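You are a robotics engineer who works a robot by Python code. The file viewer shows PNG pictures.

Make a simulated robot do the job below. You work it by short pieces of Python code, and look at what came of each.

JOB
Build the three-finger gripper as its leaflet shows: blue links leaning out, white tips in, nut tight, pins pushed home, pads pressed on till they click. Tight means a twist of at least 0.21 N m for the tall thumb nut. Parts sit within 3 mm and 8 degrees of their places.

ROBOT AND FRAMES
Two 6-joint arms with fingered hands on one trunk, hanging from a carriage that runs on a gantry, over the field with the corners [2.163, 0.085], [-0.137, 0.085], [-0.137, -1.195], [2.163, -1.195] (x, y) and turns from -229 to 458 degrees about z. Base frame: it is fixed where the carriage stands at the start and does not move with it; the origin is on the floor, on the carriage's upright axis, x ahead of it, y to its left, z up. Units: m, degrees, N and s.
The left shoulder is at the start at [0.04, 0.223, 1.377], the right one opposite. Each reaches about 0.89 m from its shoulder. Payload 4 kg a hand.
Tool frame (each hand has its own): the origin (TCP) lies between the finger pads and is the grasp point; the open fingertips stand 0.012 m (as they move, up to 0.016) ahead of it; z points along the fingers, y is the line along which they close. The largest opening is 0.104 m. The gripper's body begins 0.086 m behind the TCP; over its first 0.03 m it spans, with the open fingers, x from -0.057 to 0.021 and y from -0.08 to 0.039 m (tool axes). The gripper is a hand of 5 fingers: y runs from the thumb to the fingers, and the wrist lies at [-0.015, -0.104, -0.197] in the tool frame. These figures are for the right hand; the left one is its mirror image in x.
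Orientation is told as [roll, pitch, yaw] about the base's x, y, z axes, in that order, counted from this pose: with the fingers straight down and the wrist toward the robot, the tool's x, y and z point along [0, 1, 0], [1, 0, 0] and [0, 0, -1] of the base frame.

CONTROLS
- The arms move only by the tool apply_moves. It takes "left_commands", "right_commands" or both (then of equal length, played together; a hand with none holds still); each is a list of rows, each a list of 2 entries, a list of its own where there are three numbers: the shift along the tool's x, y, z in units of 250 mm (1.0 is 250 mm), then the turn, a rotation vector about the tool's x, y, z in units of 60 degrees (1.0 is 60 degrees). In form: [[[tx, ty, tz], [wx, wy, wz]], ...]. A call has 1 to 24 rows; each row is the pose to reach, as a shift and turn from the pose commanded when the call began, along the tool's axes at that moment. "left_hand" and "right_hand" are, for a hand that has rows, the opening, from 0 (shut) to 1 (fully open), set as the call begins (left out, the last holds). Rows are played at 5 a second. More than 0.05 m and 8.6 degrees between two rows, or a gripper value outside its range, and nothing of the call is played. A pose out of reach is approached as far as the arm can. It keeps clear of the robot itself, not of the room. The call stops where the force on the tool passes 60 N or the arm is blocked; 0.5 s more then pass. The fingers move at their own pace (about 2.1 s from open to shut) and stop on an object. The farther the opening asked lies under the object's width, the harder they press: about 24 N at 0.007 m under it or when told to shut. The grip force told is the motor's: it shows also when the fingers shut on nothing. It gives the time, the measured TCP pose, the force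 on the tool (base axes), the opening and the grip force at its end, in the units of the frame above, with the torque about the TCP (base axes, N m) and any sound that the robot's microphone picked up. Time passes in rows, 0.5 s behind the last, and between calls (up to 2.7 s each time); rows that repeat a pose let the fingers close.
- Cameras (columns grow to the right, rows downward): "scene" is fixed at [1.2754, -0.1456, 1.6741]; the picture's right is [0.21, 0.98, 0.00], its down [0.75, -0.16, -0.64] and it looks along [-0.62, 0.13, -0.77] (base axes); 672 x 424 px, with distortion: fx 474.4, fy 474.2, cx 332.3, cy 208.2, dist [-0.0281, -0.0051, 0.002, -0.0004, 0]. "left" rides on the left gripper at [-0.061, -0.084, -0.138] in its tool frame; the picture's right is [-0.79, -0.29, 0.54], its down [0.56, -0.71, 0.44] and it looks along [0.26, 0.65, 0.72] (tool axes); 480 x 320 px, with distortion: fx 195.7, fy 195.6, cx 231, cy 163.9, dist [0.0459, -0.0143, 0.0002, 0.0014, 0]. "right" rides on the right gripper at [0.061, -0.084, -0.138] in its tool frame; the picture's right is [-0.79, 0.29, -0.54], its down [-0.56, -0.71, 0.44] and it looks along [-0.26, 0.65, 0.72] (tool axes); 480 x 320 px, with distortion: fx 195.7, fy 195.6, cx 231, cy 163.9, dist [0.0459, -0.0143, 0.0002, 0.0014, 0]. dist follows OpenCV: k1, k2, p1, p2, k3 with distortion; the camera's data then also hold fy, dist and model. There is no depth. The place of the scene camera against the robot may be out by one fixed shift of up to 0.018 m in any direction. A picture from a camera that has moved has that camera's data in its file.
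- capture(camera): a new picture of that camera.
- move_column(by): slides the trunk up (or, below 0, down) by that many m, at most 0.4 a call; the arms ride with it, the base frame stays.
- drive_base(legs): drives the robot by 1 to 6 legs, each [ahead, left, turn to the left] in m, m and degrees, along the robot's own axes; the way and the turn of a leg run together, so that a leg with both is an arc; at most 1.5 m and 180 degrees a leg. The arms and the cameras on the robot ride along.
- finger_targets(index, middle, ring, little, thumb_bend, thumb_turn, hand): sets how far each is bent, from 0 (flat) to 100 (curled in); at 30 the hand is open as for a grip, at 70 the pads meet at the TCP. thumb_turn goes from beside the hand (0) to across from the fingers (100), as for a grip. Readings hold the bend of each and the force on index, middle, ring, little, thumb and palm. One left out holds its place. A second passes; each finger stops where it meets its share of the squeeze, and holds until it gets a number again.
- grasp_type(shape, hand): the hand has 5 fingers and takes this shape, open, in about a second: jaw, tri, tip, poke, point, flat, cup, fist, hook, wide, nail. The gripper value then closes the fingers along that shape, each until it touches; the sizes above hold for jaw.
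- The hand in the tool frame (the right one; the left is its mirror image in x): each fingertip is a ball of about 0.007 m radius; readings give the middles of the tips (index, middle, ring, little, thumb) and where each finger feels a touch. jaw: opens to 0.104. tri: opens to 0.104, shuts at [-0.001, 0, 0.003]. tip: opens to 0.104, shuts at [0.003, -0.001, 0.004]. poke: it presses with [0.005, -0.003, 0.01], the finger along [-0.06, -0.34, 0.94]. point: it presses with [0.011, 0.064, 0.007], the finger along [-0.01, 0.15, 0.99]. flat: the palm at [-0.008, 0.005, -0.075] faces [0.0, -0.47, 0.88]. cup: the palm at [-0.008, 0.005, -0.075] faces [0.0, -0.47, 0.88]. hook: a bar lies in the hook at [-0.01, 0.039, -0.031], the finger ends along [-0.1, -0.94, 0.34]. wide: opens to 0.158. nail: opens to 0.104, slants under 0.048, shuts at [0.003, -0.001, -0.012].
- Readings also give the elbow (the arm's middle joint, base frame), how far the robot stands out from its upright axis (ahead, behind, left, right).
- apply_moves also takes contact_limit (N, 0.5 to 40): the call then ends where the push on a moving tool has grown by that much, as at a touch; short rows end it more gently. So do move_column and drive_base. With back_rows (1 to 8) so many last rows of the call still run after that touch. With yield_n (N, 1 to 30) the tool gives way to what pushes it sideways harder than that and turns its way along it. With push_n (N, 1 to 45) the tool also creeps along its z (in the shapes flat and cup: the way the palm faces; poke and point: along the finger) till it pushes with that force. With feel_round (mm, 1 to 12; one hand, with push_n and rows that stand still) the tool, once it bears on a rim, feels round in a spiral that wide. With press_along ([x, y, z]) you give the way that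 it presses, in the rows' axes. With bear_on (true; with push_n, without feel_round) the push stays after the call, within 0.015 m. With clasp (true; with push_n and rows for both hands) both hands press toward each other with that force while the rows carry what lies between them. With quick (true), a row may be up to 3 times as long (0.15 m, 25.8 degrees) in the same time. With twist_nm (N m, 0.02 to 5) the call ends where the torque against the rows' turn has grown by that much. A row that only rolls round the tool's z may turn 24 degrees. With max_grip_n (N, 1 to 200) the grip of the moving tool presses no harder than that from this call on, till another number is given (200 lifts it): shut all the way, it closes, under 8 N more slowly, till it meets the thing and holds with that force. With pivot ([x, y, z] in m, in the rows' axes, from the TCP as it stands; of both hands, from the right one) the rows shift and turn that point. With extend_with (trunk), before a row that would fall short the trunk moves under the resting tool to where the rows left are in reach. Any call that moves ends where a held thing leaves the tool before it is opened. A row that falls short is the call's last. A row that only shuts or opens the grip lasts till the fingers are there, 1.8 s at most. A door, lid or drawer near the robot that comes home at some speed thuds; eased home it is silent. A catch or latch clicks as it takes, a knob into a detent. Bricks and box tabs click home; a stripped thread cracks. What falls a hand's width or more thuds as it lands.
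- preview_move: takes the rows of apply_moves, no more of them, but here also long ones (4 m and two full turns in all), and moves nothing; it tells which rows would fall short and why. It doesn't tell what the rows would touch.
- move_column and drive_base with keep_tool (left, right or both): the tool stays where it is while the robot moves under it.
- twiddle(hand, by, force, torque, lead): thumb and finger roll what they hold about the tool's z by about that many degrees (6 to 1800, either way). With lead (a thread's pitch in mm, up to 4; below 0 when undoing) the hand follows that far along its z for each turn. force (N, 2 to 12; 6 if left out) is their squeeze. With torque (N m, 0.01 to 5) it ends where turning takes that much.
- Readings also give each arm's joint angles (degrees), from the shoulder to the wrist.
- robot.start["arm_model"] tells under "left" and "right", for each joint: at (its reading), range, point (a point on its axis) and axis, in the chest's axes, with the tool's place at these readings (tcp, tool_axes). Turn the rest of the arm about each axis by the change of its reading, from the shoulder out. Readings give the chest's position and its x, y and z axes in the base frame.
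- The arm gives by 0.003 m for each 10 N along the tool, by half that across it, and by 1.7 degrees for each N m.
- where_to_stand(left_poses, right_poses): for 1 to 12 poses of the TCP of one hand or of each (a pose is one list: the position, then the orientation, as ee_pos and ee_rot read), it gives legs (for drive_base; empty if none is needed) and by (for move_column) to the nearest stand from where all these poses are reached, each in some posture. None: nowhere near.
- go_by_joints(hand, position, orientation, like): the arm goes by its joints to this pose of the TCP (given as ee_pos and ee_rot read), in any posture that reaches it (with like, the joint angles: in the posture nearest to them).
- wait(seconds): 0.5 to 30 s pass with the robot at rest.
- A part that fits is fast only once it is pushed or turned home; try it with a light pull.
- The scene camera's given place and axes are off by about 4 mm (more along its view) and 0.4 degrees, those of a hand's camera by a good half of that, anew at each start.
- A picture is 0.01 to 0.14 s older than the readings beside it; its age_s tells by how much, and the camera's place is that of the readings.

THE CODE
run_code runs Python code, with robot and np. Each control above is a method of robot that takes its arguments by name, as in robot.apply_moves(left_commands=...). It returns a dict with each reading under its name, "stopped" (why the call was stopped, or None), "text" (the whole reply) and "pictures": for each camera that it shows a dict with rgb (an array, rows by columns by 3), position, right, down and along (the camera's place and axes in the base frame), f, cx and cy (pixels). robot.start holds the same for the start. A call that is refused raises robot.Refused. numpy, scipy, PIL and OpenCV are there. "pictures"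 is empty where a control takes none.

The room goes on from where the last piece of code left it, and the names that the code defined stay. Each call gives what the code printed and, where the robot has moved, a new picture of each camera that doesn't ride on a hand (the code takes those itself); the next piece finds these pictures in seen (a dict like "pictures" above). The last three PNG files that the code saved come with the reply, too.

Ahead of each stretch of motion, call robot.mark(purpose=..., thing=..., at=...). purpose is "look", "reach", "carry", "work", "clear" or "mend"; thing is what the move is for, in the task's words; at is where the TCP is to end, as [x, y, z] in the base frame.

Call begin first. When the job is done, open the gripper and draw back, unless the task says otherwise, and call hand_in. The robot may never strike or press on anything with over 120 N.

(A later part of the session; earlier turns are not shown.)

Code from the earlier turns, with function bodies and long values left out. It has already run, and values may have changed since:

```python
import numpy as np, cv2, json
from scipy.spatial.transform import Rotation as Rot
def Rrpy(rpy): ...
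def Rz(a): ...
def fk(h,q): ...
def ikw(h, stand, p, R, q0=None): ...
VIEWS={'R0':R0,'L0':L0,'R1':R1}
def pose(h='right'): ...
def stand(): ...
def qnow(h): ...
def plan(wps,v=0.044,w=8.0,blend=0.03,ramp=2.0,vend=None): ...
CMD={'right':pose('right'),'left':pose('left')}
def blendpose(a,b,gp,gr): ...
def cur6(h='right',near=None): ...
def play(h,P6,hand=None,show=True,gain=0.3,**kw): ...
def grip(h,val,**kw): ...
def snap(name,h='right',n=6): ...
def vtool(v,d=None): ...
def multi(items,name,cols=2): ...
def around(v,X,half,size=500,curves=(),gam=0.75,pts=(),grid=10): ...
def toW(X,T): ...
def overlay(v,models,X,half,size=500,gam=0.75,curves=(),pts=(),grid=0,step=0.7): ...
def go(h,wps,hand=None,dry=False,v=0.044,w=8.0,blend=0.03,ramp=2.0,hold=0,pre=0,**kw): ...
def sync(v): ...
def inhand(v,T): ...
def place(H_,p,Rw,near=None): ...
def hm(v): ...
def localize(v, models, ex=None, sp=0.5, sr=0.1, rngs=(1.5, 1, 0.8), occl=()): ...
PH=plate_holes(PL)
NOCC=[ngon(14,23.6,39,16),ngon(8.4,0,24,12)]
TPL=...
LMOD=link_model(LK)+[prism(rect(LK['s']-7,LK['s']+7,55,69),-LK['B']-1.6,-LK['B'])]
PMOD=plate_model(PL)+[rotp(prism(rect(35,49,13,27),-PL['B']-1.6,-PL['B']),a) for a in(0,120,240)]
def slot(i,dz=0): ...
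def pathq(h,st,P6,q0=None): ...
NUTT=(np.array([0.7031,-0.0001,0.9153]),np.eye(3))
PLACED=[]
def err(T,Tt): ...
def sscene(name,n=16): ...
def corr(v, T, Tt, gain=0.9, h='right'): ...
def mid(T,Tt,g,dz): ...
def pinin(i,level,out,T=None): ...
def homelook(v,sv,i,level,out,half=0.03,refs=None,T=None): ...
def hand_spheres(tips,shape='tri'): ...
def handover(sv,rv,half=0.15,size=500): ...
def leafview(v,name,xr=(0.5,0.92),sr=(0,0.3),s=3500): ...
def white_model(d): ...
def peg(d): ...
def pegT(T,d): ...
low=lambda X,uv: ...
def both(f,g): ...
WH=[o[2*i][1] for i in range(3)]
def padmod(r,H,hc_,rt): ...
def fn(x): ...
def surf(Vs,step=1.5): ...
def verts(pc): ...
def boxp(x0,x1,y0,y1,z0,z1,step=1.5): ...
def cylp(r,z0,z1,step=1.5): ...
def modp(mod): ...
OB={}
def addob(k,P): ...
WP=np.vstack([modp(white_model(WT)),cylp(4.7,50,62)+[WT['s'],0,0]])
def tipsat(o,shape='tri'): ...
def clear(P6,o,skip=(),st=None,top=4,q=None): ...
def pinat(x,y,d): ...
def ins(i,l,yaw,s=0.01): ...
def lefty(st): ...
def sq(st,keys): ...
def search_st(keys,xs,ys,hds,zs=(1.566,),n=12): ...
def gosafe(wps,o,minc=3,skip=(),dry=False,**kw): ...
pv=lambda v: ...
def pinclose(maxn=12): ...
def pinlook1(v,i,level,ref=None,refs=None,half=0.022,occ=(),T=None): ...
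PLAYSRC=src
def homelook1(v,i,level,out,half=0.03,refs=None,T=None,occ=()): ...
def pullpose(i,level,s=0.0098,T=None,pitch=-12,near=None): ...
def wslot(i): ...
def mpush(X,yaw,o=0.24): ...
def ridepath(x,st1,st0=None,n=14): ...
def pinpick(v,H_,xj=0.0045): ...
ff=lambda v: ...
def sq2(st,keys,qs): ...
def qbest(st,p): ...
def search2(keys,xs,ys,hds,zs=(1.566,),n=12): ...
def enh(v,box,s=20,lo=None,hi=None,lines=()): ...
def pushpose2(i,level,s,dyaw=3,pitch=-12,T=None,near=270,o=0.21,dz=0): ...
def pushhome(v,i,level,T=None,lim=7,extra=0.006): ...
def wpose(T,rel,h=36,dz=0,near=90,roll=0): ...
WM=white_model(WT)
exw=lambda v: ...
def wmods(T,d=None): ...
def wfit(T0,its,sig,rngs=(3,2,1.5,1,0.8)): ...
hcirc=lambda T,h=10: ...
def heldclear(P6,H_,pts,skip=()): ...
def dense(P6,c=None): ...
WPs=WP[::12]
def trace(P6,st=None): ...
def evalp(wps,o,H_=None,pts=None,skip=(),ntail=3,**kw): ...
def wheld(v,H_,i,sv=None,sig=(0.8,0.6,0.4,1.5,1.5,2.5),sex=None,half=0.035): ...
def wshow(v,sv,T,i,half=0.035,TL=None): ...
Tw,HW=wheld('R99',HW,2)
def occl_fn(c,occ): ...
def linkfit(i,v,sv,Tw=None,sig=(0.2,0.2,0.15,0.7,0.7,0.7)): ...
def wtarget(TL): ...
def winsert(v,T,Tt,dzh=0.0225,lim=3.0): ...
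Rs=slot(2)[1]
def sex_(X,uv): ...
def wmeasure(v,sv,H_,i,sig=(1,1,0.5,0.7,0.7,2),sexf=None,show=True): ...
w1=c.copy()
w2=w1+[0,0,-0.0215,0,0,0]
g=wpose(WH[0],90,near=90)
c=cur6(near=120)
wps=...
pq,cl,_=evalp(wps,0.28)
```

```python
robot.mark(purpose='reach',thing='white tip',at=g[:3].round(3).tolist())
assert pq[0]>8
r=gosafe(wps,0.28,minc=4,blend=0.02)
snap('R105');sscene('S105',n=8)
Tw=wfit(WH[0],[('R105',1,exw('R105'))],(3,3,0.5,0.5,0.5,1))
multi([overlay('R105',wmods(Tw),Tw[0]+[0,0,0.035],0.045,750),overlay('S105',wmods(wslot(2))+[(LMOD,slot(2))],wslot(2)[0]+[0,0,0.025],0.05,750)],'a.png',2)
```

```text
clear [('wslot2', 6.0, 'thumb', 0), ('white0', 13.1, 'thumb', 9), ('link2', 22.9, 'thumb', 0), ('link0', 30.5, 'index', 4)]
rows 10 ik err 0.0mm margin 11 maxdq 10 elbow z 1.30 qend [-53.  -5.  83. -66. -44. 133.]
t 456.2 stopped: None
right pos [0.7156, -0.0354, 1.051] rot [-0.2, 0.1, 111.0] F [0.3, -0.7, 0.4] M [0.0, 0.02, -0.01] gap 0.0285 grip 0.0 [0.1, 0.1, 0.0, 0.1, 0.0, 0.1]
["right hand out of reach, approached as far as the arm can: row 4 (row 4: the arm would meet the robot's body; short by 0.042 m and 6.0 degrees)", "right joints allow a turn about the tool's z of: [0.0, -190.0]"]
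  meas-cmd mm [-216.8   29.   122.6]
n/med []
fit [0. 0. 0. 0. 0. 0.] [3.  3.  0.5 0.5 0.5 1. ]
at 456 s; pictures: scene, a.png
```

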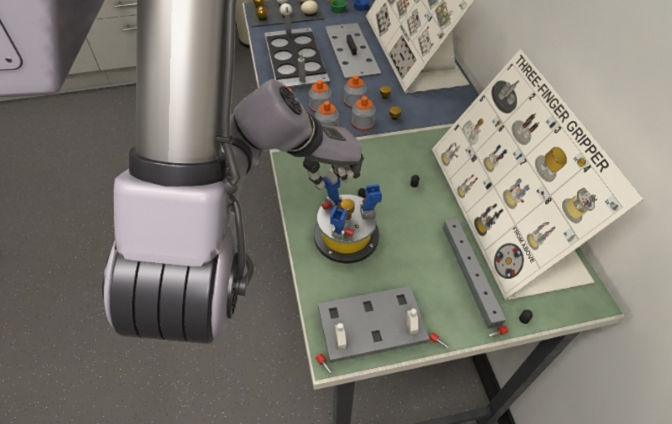

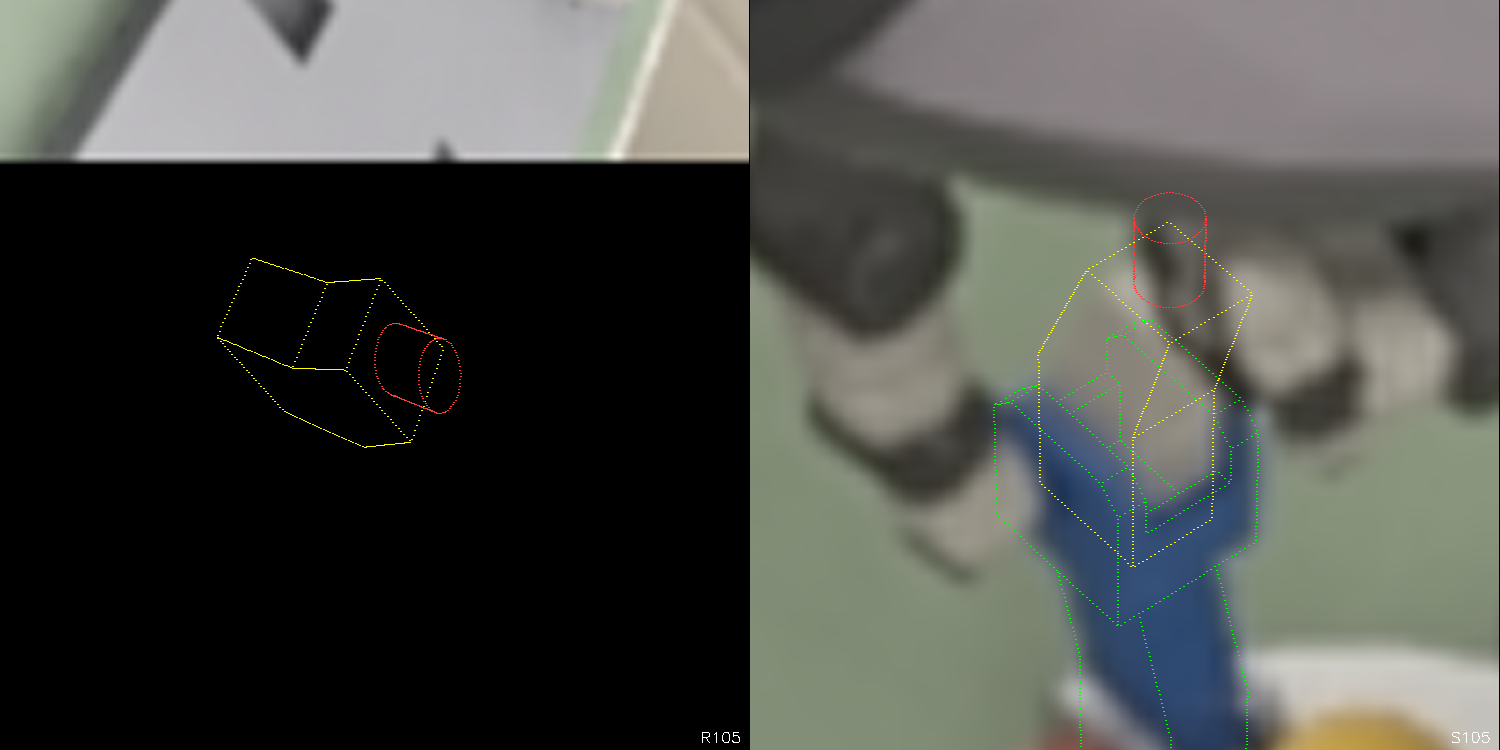

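```python
PLAYSRC=PLAYSRC.replace("        if r['stopped']: break","        if 'out of reach' in r['text']:\n            CMD[h]=(m[0].copy(),m[1].copy());raise RuntimeError('fell short')\n        if r['stopped']: break")
exec(PLAYSRC,globals())
CMD['right']=(pose('right')[0].copy(),pose('right')[1].copy());print(qnow('right'))
def prev(poses):
    p0,R0_=CMD['right'];rows=[[(R0_.T@(p-p0)/0.25).tolist(),(np.degrees(Rot.from_matrix(R0_.T@R).as_rotvec())/60).tolist()] for p,R in poses]
    return robot.preview_move(right_commands=rows)
def fkw(q):
    st=stand();p,R,_,_=fk('right',q);Rc=Rz(st[2]);return np.array([st[0],st[1],st[3]])+Rc@p,Rc@R
q0=qnow('right')
for j1 in(-60,-45,-30,-15,0):
    qs=[np.array([j1,j2,100,-40,-55,80.]) for j2 in(20,15,10,6,3,0,-3,-6,-9,-12,-15,-18,-21)]
    r=prev([fkw((q0+np.array([q0[0],20,100,-40,-55,80]))/2),fkw(np.array([q0[0],20,100,-40,-55,80]))]+[fkw(q) for q in qs]);print(j1,r['text'][:400]);
print(r.keys())
```

```text
[-38.5  -9.5 113.  -44.2 -58.1  72.3]
-60 right hand would fall short: row 12, 13, 14, 15 (row 12: the arm would meet the robot's body; short by 0.008 m and 1.0 degrees; another posture of the arm reaches the last pose; with extend_with the robot looks for a place from which the rows are in reach)
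right fingertips at the last pose, as now bent (base frame): [[0.993, -0.18, 0.955], [1.009, -0.178, 0.961], [1.002, -0.179, 1.028], [1.014, -0
-45 right hand would fall short: row 12, 13, 14, 15 (row 12: the arm would meet the robot's body; short by 0.024 m and 3.0 degrees; another posture of the arm reaches the last pose; with extend_with the robot looks for a place from which the rows are in reach)
right fingertips at the last pose, as now bent (base frame): [[0.821, -0.154, 0.945], [0.838, -0.153, 0.947], [0.848, -0.157, 1.013], [0.863, -
-30 right hand would fall short: row 12, 13, 14, 15 (row 12: the arm would meet the robot's body; short by 0.014 m and 2.0 degrees; another posture of the arm reaches the last pose; with extend_with the robot looks for a place from which the rows are in reach)
right fingertips at the last pose, as now bent (base frame): [[0.652, -0.13, 0.981], [0.669, -0.128, 0.978], [0.696, -0.135, 1.04], [0.713, -0.
-15 right hand would fall short: row 12, 13, 14, 15 (row 12: the arm would meet the robot's body; short by 0.007 m and 1.0 degrees; another posture of the arm reaches the last pose; with extend_with the robot looks for a place from which the rows are in reach)
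right fingertips at the last pose, as now bent (base frame): [[0.498, -0.107, 1.059], [0.514, -0.105, 1.053], [0.555, -0.114, 1.105], [0.573, -
0 right hand would fall short: row 13, 14, 15 (row 13: the arm would meet the robot's body; short by 0.026 m and 3.0 degrees; another posture of the arm reaches the last pose; with extend_with the robot looks for a place from which the rows are in reach)
right fingertips at the last pose, as now bent (base frame): [[0.369, -0.088, 1.176], [0.383, -0.086, 1.166], [0.436, -0.097, 1.205], [0.454, -0.09
dict_keys(['stopped', 'text', 'right hand would fall short', 'right fingertips at the last pose, as now bent (base frame)', 'pictures'])
at 456 s; pictures: scene
```

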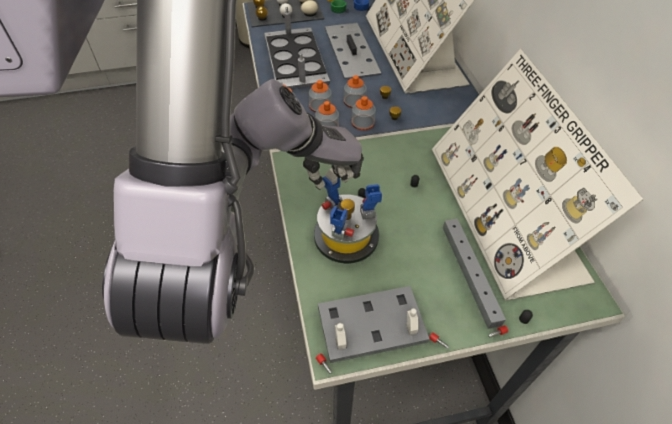

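```python
def qual(h,st,x,q0=None):
    q,e,m,pts=ikw(h,st,x[:3],Rrpy(x[3:]),q0)
    if e>1e-3: return -e*1000,q,pts
    return min(m,-q[4]-15,(q[2]-25)*0.7,(q[1]+9.5)*2),q,pts
def prevP(P6):
    P6=np.array(P6);idx=np.unique(np.linspace(0,len(P6)-1,min(24,len(P6))).astype(int))
    r=prev([(x[:3],Rrpy(x[3:])) for x in P6[idx]]);t=r['text'].split('\n')[0];print('preview:',t[:250]);return 'fall short: row' not in t
st=stand()
addob('wslot1',toW(WP,wslot(1)))
for k in(0,2):
  for rel in(90,270): g=wpose(WH[k],rel,near=180);print(k,rel,qbest(st,g),qbest(st,g+[0,0,0.036,0,0,0]))
for i,rel in((0,90),(0,270),(1,90)):
    g=wpose(wslot(i),rel,near=180);print('ins',i,rel,qbest(st,g),qbest(st,g+[0,0,0.04,0,0,0]),[(a,float(b),c_) for a,b,c_,_ in clear(g+[0,0,-0.002,0,0,0],0.28,skip=(f'wslot{i}',))])
OB.pop('wslot1')
for k in(0,2):
  g=wpose(WH[k],90,near=90)
  for mids in ([[0.77,0.02,1.045,0,0,120],[0.86,0.03,0.97,0,0,105]],[[0.77,0.03,1.04,0,0,115],[0.85,0.05,0.96,0,0,100]],[[0.78,0.0,1.035,0,0,125],[0.85,-0.02,0.95,0,0,112]]):
    evalp([np.array(m,float) for m in mids]+[g+[-0.015,0,0.04,0,0,3],g+[0,0,0.036,0,0,0]],0.28)
```

```text
0 90 11 9
0 270 24 18
2 90 21 15
2 270 30 25
ins 0 90 3 1 [('link0', 10.0, 'middle'), ('wslot1', 37.9, 'index'), ('link1', 43.8, 'index'), ('wslot2', 44.4, 'thumb')]
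ins 0 270 26 20 [('link0', 10.0, 'thumb'), ('wslot2', 25.4, 'little'), ('wslot1', 39.9, 'little'), ('link2', 44.6, 'middle')]
ins 1 90 11 13 [('link1', 10.0, 'middle'), ('wslot2', 37.9, 'index'), ('link2', 43.8, 'index'), ('nut', 49.6, 'index')]
9 (8, 11) [('white0', 13.1, 'thumb'), ('wslot2', 26.6, 'index')] None
10 (7, 10) [('white0', 13.1, 'thumb'), ('wslot2', 26.6, 'index')] None
9 (6, 13) [('white0', 13.1, 'thumb'), ('wslot2', 26.6, 'index')] None
9 (7, 10) [('white2', 13.1, 'thumb'), ('wslot2', 26.6, 'index')] None
9 (7, 10) [('white2', 13.1, 'thumb'), ('wslot2', 26.6, 'index')] None
9 (6, 13) [('white2', 11.9, 'middle'), ('wslot2', 26.6, 'index')] None
at 456 s; pictures: none, as the robot has not moved
```

```python
g=wpose(WH[2],90,near=90)
wps=[np.array(m,float) for m in([0.77,0.03,1.04,0,0,115],[0.85,0.055,0.965,0,0,100])]+[g+[-0.015,0,0.04,0,0,3],g+[0,0,0.036,0,0,0]]
P6=gosafe(wps,0.28,dry=True,blend=0.02);assert prevP(P6)
robot.mark(purpose='reach',thing='white tip',at=g[:3].round(3).tolist())
r=gosafe(wps,0.28,minc=4,blend=0.02)
snap('R106');sscene('S106',n=8)
Tw=wfit(WH[2],[('R106',1,exw('R106'))],(3,3,0.5,0.5,0.5,1));print(Tw[0]-WH[2][0])
multi([overlay('R106',wmods(Tw),Tw[0]+[0,0,0.035],0.045,750),overlay('S106',wmods(wslot(2))+[(LMOD,slot(2))],wslot(2)[0]+[0,0,0.025],0.05,750)],'a.png',2)
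```

```text
clear [('white2', 13.1, 'thumb', 8), ('wslot2', 36.6, 'index', 0), ('link0', 43.2, 'thumb', 1), ('link1', 47.3, 'index', 1)]
rows 9 ik err 0.0mm margin 15 maxdq 10 elbow z 1.33 qend [-51.  13.  82. -46. -42. 129.]
preview: every row is in reach
clear [('white2', 13.1, 'thumb', 8), ('wslot2', 36.6, 'index', 0), ('link0', 43.2, 'thumb', 1), ('link1', 47.3, 'index', 1)]
rows 9 ik err 0.0mm margin 15 maxdq 10 elbow z 1.33 qend [-51.  13.  82. -46. -42. 129.]
t 458.5 stopped: None
right pos [0.9341, 0.0652, 0.9289] rot [-0.3, 0.3, 90.0] F [-0.1, 0.1, -0.3] M [0.01, -0.01, 0.0] gap 0.0285 grip 0.1 [0.0, 0.0, 0.0, 0.0, 0.1, 0.0]
["right joints allow a turn about the tool's z of: [90.0, -50.0]"]
  meas-cmd mm [ 1.7 -1.   0.5]
n/med [(72, 0.27), (25, 0.4)]
fit [-0.92 -0.7  -0.06  0.01 -0.11  0.11] [0.43 0.54 0.49 0.46 0.43 0.85]
[-9.22788248e-04 -6.97979269e-04 -6.11479402e-05]
at 458 s; pictures: scene, a.png
```

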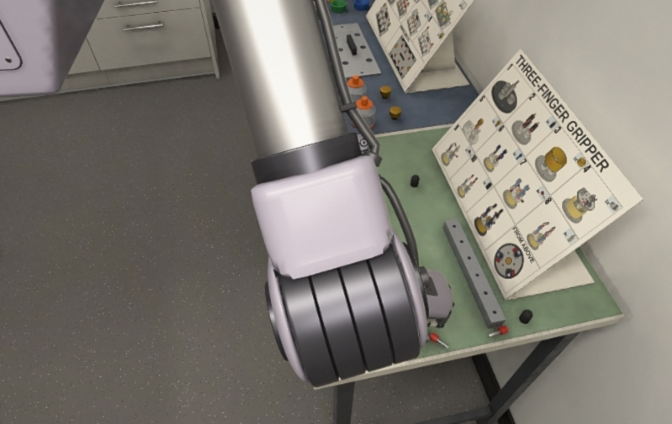

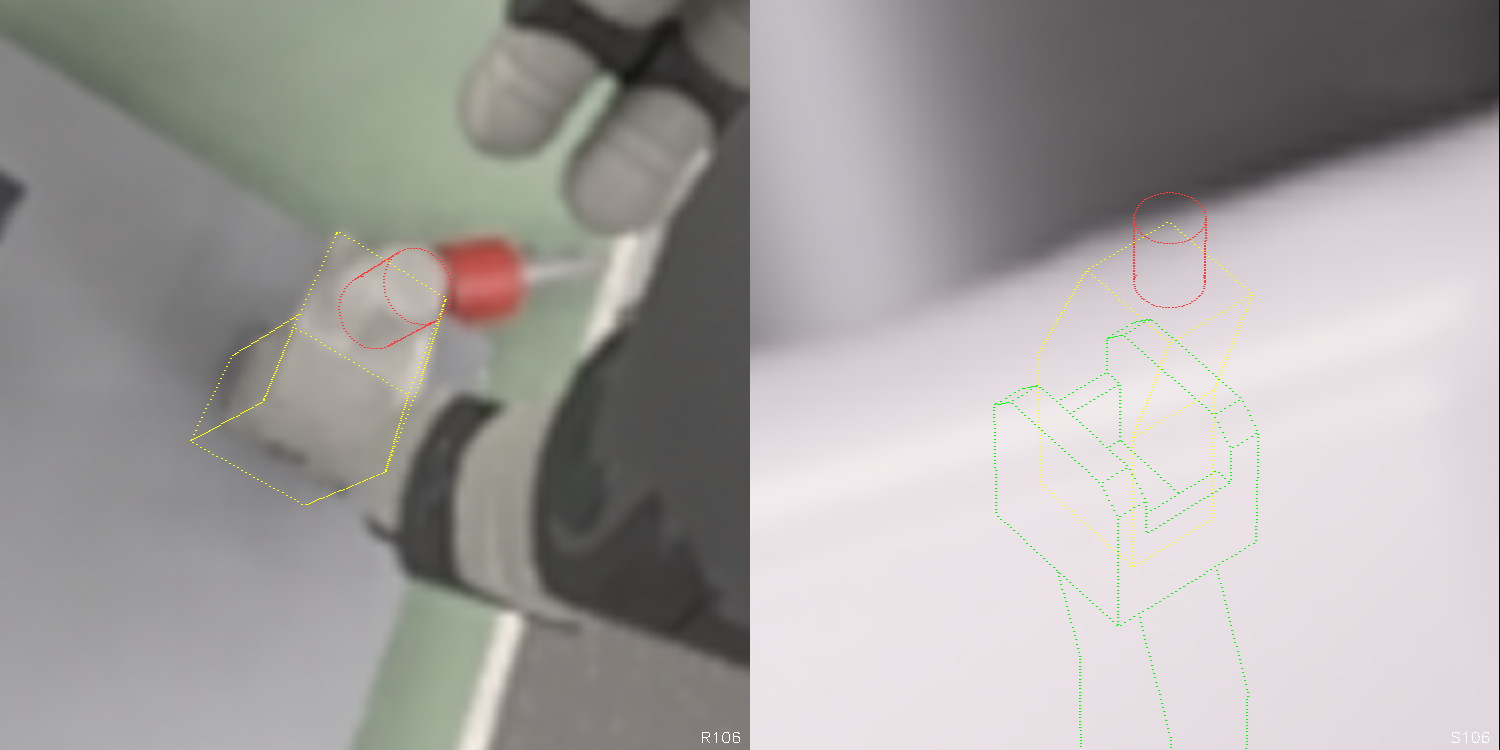

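```python
sync('R106');Tw=(Tw[0],np.eye(3));g=wpose(Tw,90,near=90)
r=gosafe([g+[0,0,0.025,0,0,0],g],0.28,skip=('white2',),v=0.012,blend=0.005,ramp=1.5)
r=grip('right',0,max_grip_n=12)
if r['right_finger_force']<8: r=play('right',[cur6()]*3,gain=0)
print(np.array(r['right_fingertips'])[[0,1,4]]*1e3)
snap('R107')
Tw=wfit(Tw,[('R107',1,exw('R107'))],(1,1,0.3,0.7,0.7,1.5));HW=inhand('R107',Tw);print(HW[0]*1e3,HW[1].round(3))
multi([overlay('R107',wmods(Tw),Tw[0]+[0,0,0.035],0.04,750)],'a.png',1)
OB.pop('white2');sync('R107')
Tt=wslot(1);hv=place(HW,Tt[0]+[0,0,0.025],Tt[1],near=177);print(hv);end=[hv+[0,0,0.012,0,0,0],hv]
c=cur6(near=90);lift=[c+[0,0,z,0,0,0] for z in(0.003,0.008,0.015,0.023)]
def evalp2(pre,wps,o,H_,pts,skip=(),ntail=3,**kw):
    P6=np.r_[pre,plan([pre[-1]]+list(wps),kw.get('v',0.044),kw.get('w',8.0),kw.get('blend',0.02),kw.get('ramp',2.0))]
    pq=pathq('right',stand(),P6,qnow('right'));cl=clear(dense(P6)[::2],o,skip=skip,top=2)
    hcx=heldclear(dense(P6[len(pre):-ntail]),H_,pts,skip)
    print(len(P6),pq,[(a,float(b),c_) for a,b,c_,_ in cl],hcx);return P6,pq,cl,hcx
CAND=[]
for mids in ([[0.92,0.07,0.94,0,0,95],[0.80,0.07,1.02,0,0,115],[0.74,0.055,1.047,0,0,140]],[[0.92,0.07,0.94,0,0,95],[0.78,0.09,1.02,0,0,120],[0.73,0.06,1.047,0,0,150]],[[0.92,0.07,0.94,0,0,92],[0.76,0.06,1.047,0,0,115]],[[0.91,0.07,0.94,0,0,100],[0.78,0.08,0.99,0,0,150],[0.735,0.06,1.047,0,0,170]]):
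    CAND.append(evalp2(lift,[np.array(m,float) for m in mids]+end,0.1,HW,WPs))
```

```text
clear [('tray', 16.2, 'middle', 4), ('table', 35.7, 'middle', 4), ('white0', 78.4, 'thumb', 4), ('rack', 98.9, 'middle', 4)]
rows 5 ik err 0.1mm margin 16 maxdq 3 elbow z 1.35 qend [-45.  12.  72. -51. -38. 135.]
t 459.8 stopped: None
right pos [0.9326, 0.0647, 0.8934] rot [-0.3, 0.3, 90.0] F [-0.5, -0.3, -0.1] M [-0.01, 0.02, 0.01] gap 0.0285 grip 0.0 [0.0, 0.0, 0.0, 0.0, 0.1, 0.1]
["right joints allow a turn about the tool's z of: [90.0, -40.0]"]
  meas-cmd mm [ 1.1 -0.8  1.1]
t 461.1 stopped: None
right pos [0.9327, 0.0651, 0.8931] rot [-0.5, 0.2, 90.0] F [-0.3, 0.2, 0.4] M [0.0, -0.01, 0.04] gap 0.0071 grip 11.5 [4.4, 5.2, 0.0, 0.0, 9.1, 0.0]
["right joints allow a turn about the tool's z of: [90.0, -40.0]"]
  meas-cmd mm [ 0.9 -0.2  0.4]
[[  6.2  10.7   3.8]
 [ -8.8  10.5   4.6]
 [  0.2 -12.9   2.8]]
n/med [(34, 0.17)]
fit [ 0.55 -0.81 -0.02  0.28  0.18  0.19] [0.46 0.61 0.3  0.58 0.57 1.16]
[-5.76893732 -0.71085292 39.93947749] [[-1.     0.003 -0.01 ]
 [ 0.003  1.    -0.01 ]
 [ 0.01  -0.01  -1.   ]]
[ 7.03648494e-01  4.36361753e-02  1.03457620e+00 -5.68990458e-01
  5.55035810e-01  1.77209333e+02]
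18 (14, 11) [('tray', 19.4, 'index'), ('link1', 33.7, 'index')] (np.float64(17.1), 'link1', 40)
18 (14, 12) [('tray', 19.4, 'index'), ('link1', 33.7, 'index')] (np.float64(17.1), 'link1', 40)
19 (14, 11) [('tray', 19.4, 'index'), ('link1', 33.7, 'index')] (np.float64(17.0), 'link1', 44)
17 (4, 17) [('tray', 19.4, 'index'), ('link1', 30.4, 'index')] (np.float64(17.9), 'tray', 0)
at 461 s; pictures: scene, a.png
```

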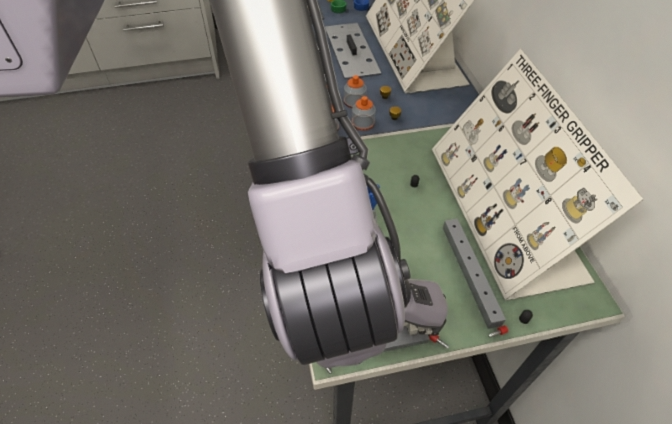

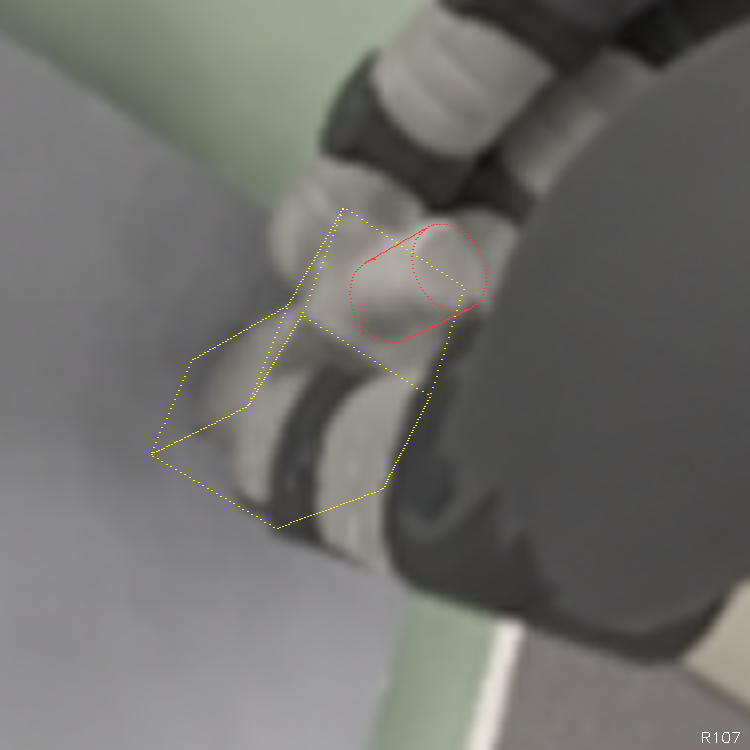

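```python
P6=CAND[0][0];assert prevP(P6)
robot.mark(purpose='carry',thing='white tip',at=(hv[:3]-[0,0,0.025]).round(3).tolist())
r=play('right',P6)
snap('R108',n=10);sscene('S108',n=10);print(VIEWS['R108']['tips'][[0,1,4]]*1e3)
PLACED.append((WM,wslot(2)))
Ta,Tb=wmeasure('R108','S108',HW,1,sig=(1,1,0.5,1.2,1.2,2.5))
```

```text
preview: every row is in reach
t 465.2 stopped: None
right pos [0.7031, 0.0454, 1.034] rot [-0.7, 0.6, 176.8] F [-0.2, -0.2, 0.9] M [-0.02, 0.01, -0.05] gap 0.0061 grip 12.2 [5.8, 6.5, 0.0, 0.1, 12.4, 0.1]
["right joints allow a turn about the tool's z of: [150.0, -140.0]"]
  meas-cmd mm [-0.5  1.8 -0.6]
[[  6.2  10.7   3.8]
 [ -9.9   9.4   4.4]
 [  0.2 -12.9   2.8]]
n/med [(568, 0.31), (39, 0.22)]
R108 tool shift mm/deg [-0.74  0.03  0.48 -0.01  0.06 -0.02] sd [0.23 0.21 0.4  0.09 0.09 0.09]
n/med [(60, 0.27)]
fit [-0.65  1.28  0.17  0.72  0.02 -1.23] [0.53 0.33 0.48 0.67 0.7  1.68]
err in slot frame mm [ 2.61  1.85 24.84] deg [-0.01 -0.85 -1.59]
n/med [(59, 0.21), (48, 0.18)]
fit [-1.02  1.31  0.29  0.41  0.5  -1.08] [0.43 0.28 0.47 0.67 0.6  1.53]
err in slot frame mm [ 2.63  2.22 24.96] deg [ 0.45 -0.52 -1.45]
at 465 s; pictures: scene, a.png
```

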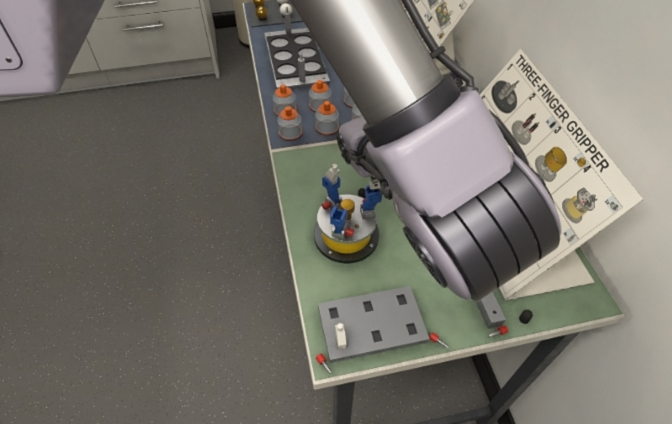

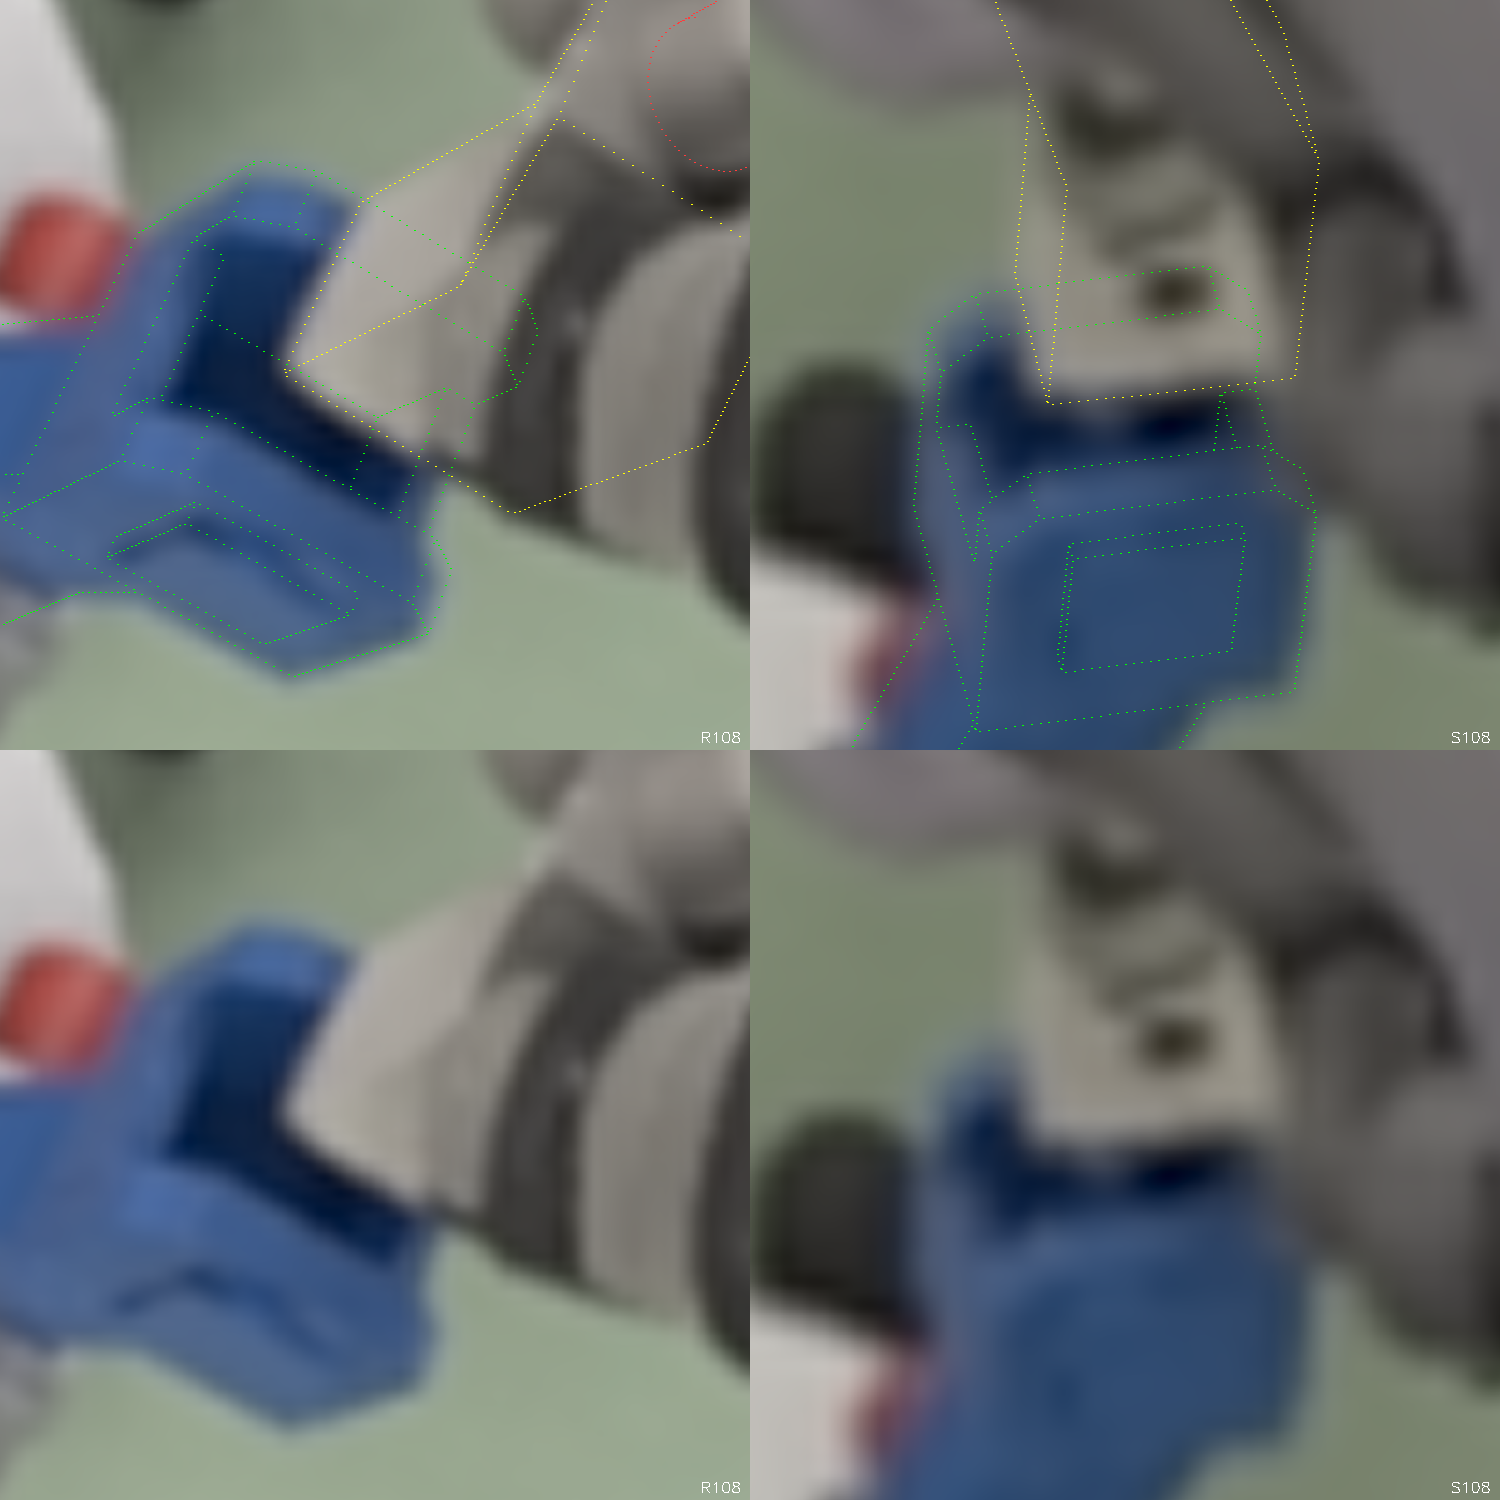

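```python
TL=linkfit(1,'R108','S108',Tb);Tt=blendpose(wtarget(TL),wslot(1),0.3,0.3);err(Tt,wslot(1));HW=inhand('R108',Tb)
CMD['right']=vtool('R108')
r=go('right',[corr('R108',Tb,mid(Tb,Tt,0.9,0.022))],v=0.003,w=1.5,ramp=0,gain=0)
snap('R109',n=10);sscene('S109',n=10)
Ta,Tb=wmeasure('R109','S109',HW,1,sig=(0.6,0.6,0.4,0.6,0.6,1.5));err(Tb,Tt)
```

```text
n/med [(182, 0.18), (203, 0.2)]
fit [ 0.07 -0.   -0.01 -0.09  0.63  0.09] [0.19 0.19 0.15 0.23 0.18 0.48]
err in slot frame mm [ 0.07 -0.44 -0.02] deg [0.44 0.08 0.07]
rows 2 ik err 0.1mm margin 21 maxdq 2 elbow z 1.38 qend [-45.  32. 111.  17. -28.  12.]
t 465.9 stopped: None
right pos [0.7047, 0.0431, 1.0315] rot [-0.1, 1.1, 178.2] F [0.2, 1.0, 0.4] M [0.03, 0.01, 0.03] gap 0.0061 grip 12.0 [5.8, 6.5, 0.0, 0.0, 12.3, 0.0]
["right joints allow a turn about the tool's z of: [150.0, -130.0]"]
  meas-cmd mm [-0.2  0.2  0.2]
n/med [(561, 0.29), (40, 0.17)]
R109 tool shift mm/deg [ 0.16  0.07  0.29 -0.   -0.01  0.01] sd [0.22 0.21 0.39 0.09 0.09 0.09]
n/med [(54, 0.16)]
fit [-0.02  0.14  0.    0.1   0.17 -0.4 ] [0.36 0.23 0.38 0.49 0.44 1.21]
err in slot frame mm [ 0.27 -0.59 22.19] deg [ 0.19 -0.05 -0.51]
n/med [(54, 0.17), (50, 0.42)]
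fit [-0.14  0.17  0.07  0.13  0.26 -0.43] [0.32 0.22 0.38 0.48 0.42 1.17]
err in slot frame mm [ 0.29 -0.46 22.26] deg [ 0.28 -0.07 -0.53]
err in slot frame mm [ 0.18  0.15 22.28] deg [-0.16 -0.16 -0.6 ]
at 466 s; pictures: scene, a.png
```

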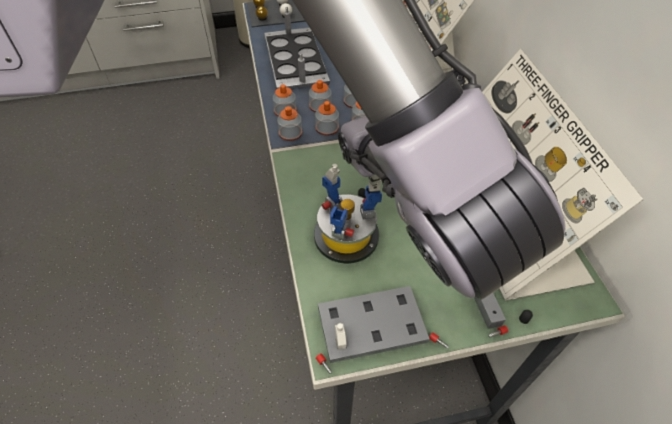

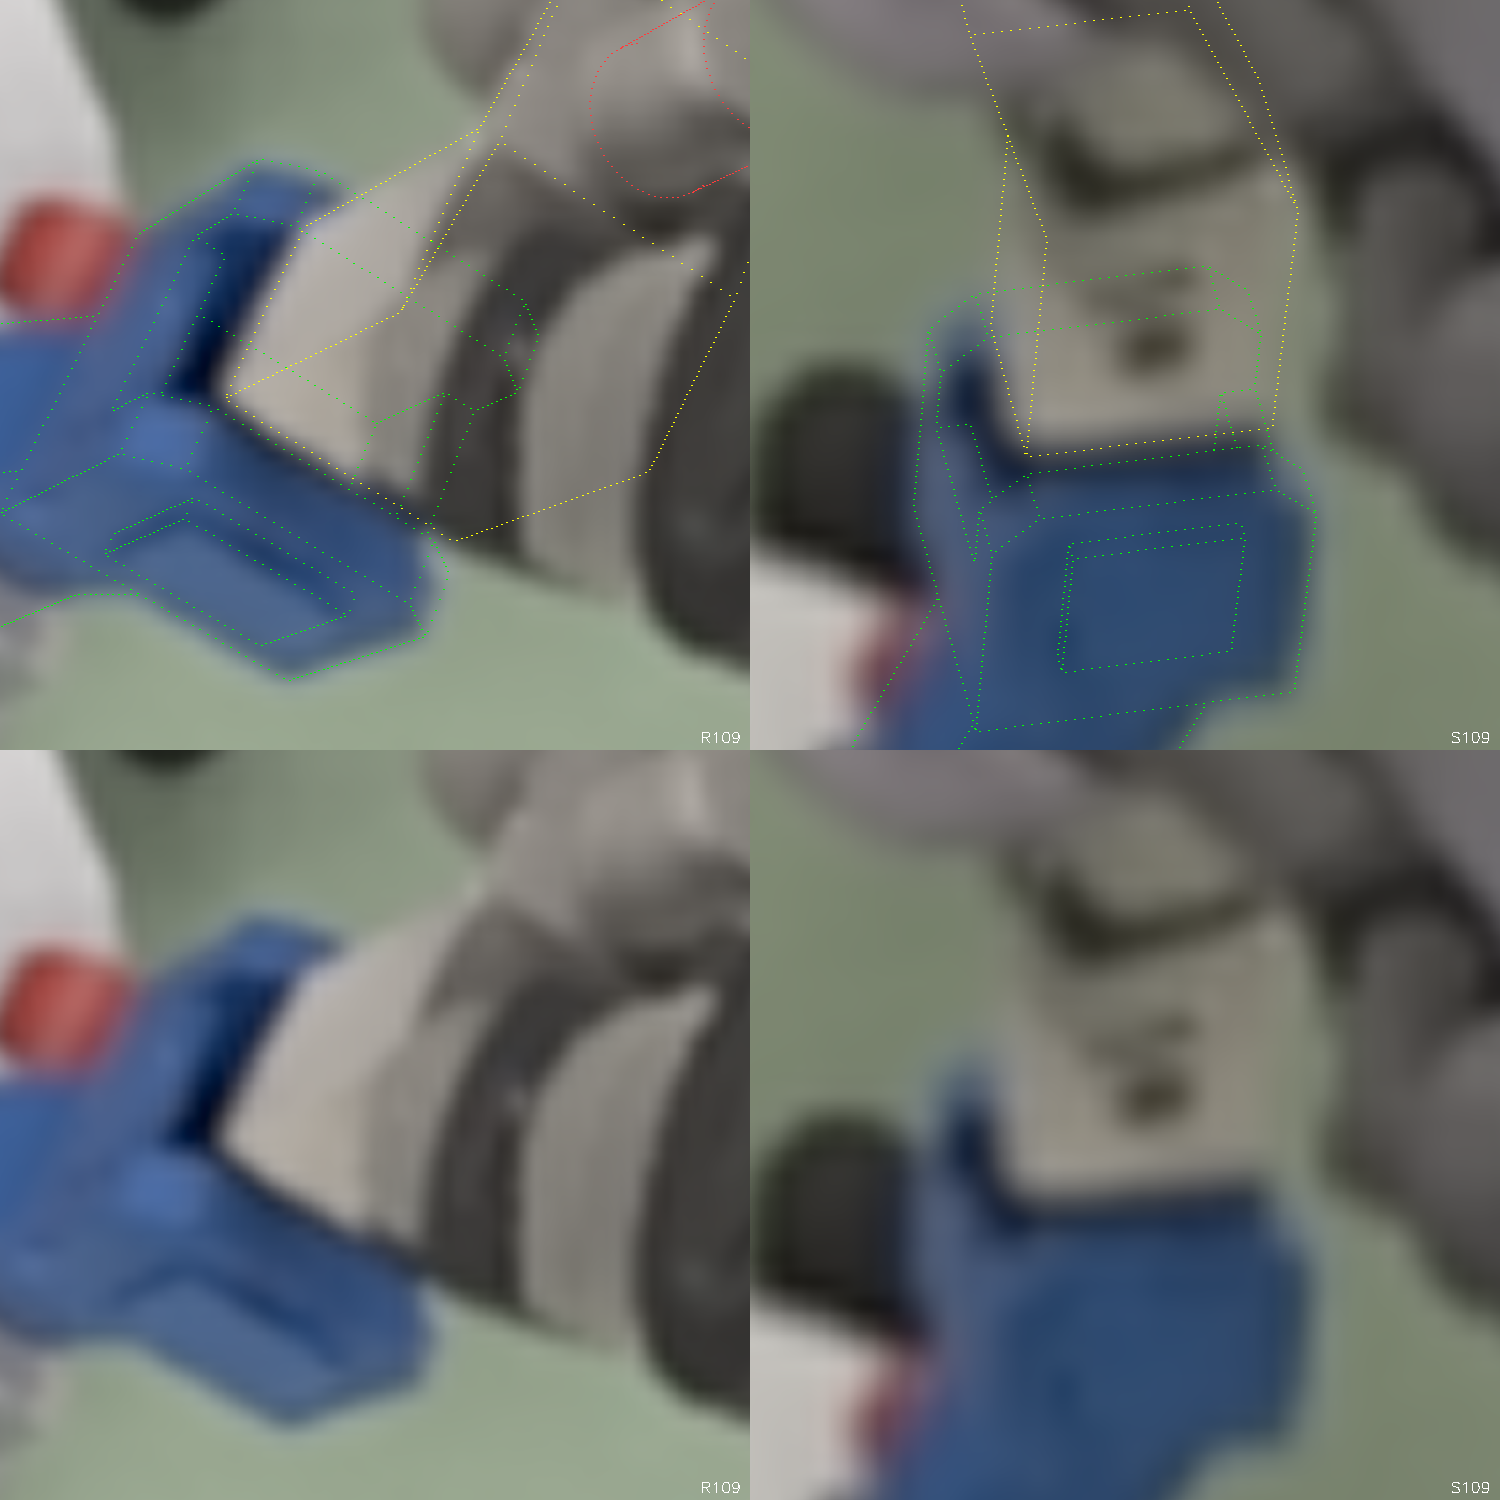

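```python
Rs=slot(1)[1];c=cur6();w1=c.copy();w1[:3]+=Rs@np.array([-0.0002,0.0001,-0.004]);w2=w1+[0,0,-0.024,0,0,0]
r=go('right',[w1,w2],v=0.0028,ramp=0,blend=0.0005,contact_limit=3)
snap('R110',n=8);sscene('S110',n=8)
Ta,Tb=wmeasure('R110','S110',inhand('R109',Tb),1)
```

```text
rows 11 ik err 0.0mm margin 21 maxdq 1 elbow z 1.36 qend [-41.  28. 106.  20. -27.   4.]
t 468.8 stopped: stopped in row 11 (right hand): the force on the tool changed by as much as was asked; the commanded pose now lies on the row's line, as far along as the tool got
right pos [0.7045, 0.0425, 1.0078] rot [-0.1, 1.0, 178.2] F [-0.4, 0.1, 0.8] M [-0.02, 0.0, -0.01] gap 0.0063 grip 12.4 [6.7, 7.1, 0.0, 0.0, 13.1, 0.1]
["right joints allow a turn about the tool's z of: [160.0, -140.0]", "stopped in row 11 (right hand): the force on the tool changed by as much as was asked; the commanded pose now lies on the row's line, as far along as the tool got"]
n/med [(581, 0.21), (34, 0.22)]
R110 tool shift mm/deg [ 0.11  0.09  0.01  0.01 -0.01  0.01] sd [0.19 0.18 0.34 0.09 0.09 0.09]
n/med [(51, 0.23)]
fit [ 0.18 -0.14 -0.05  0.32 -0.16 -0.82] [0.54 0.36 0.48 0.53 0.55 1.44]
err in slot frame mm [ 0.29 -0.22 -1.75] deg [ 0.23 -0.47 -1.35]
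n/med [(50, 0.24), (42, 0.3)]
fit [ 0.13 -0.07 -0.05  0.36 -0.17 -0.68] [0.53 0.33 0.47 0.54 0.54 1.43]
err in slot frame mm [ 0.36 -0.17 -1.76] deg [ 0.22 -0.51 -1.21]
at 469 s; pictures: scene, a.png
```

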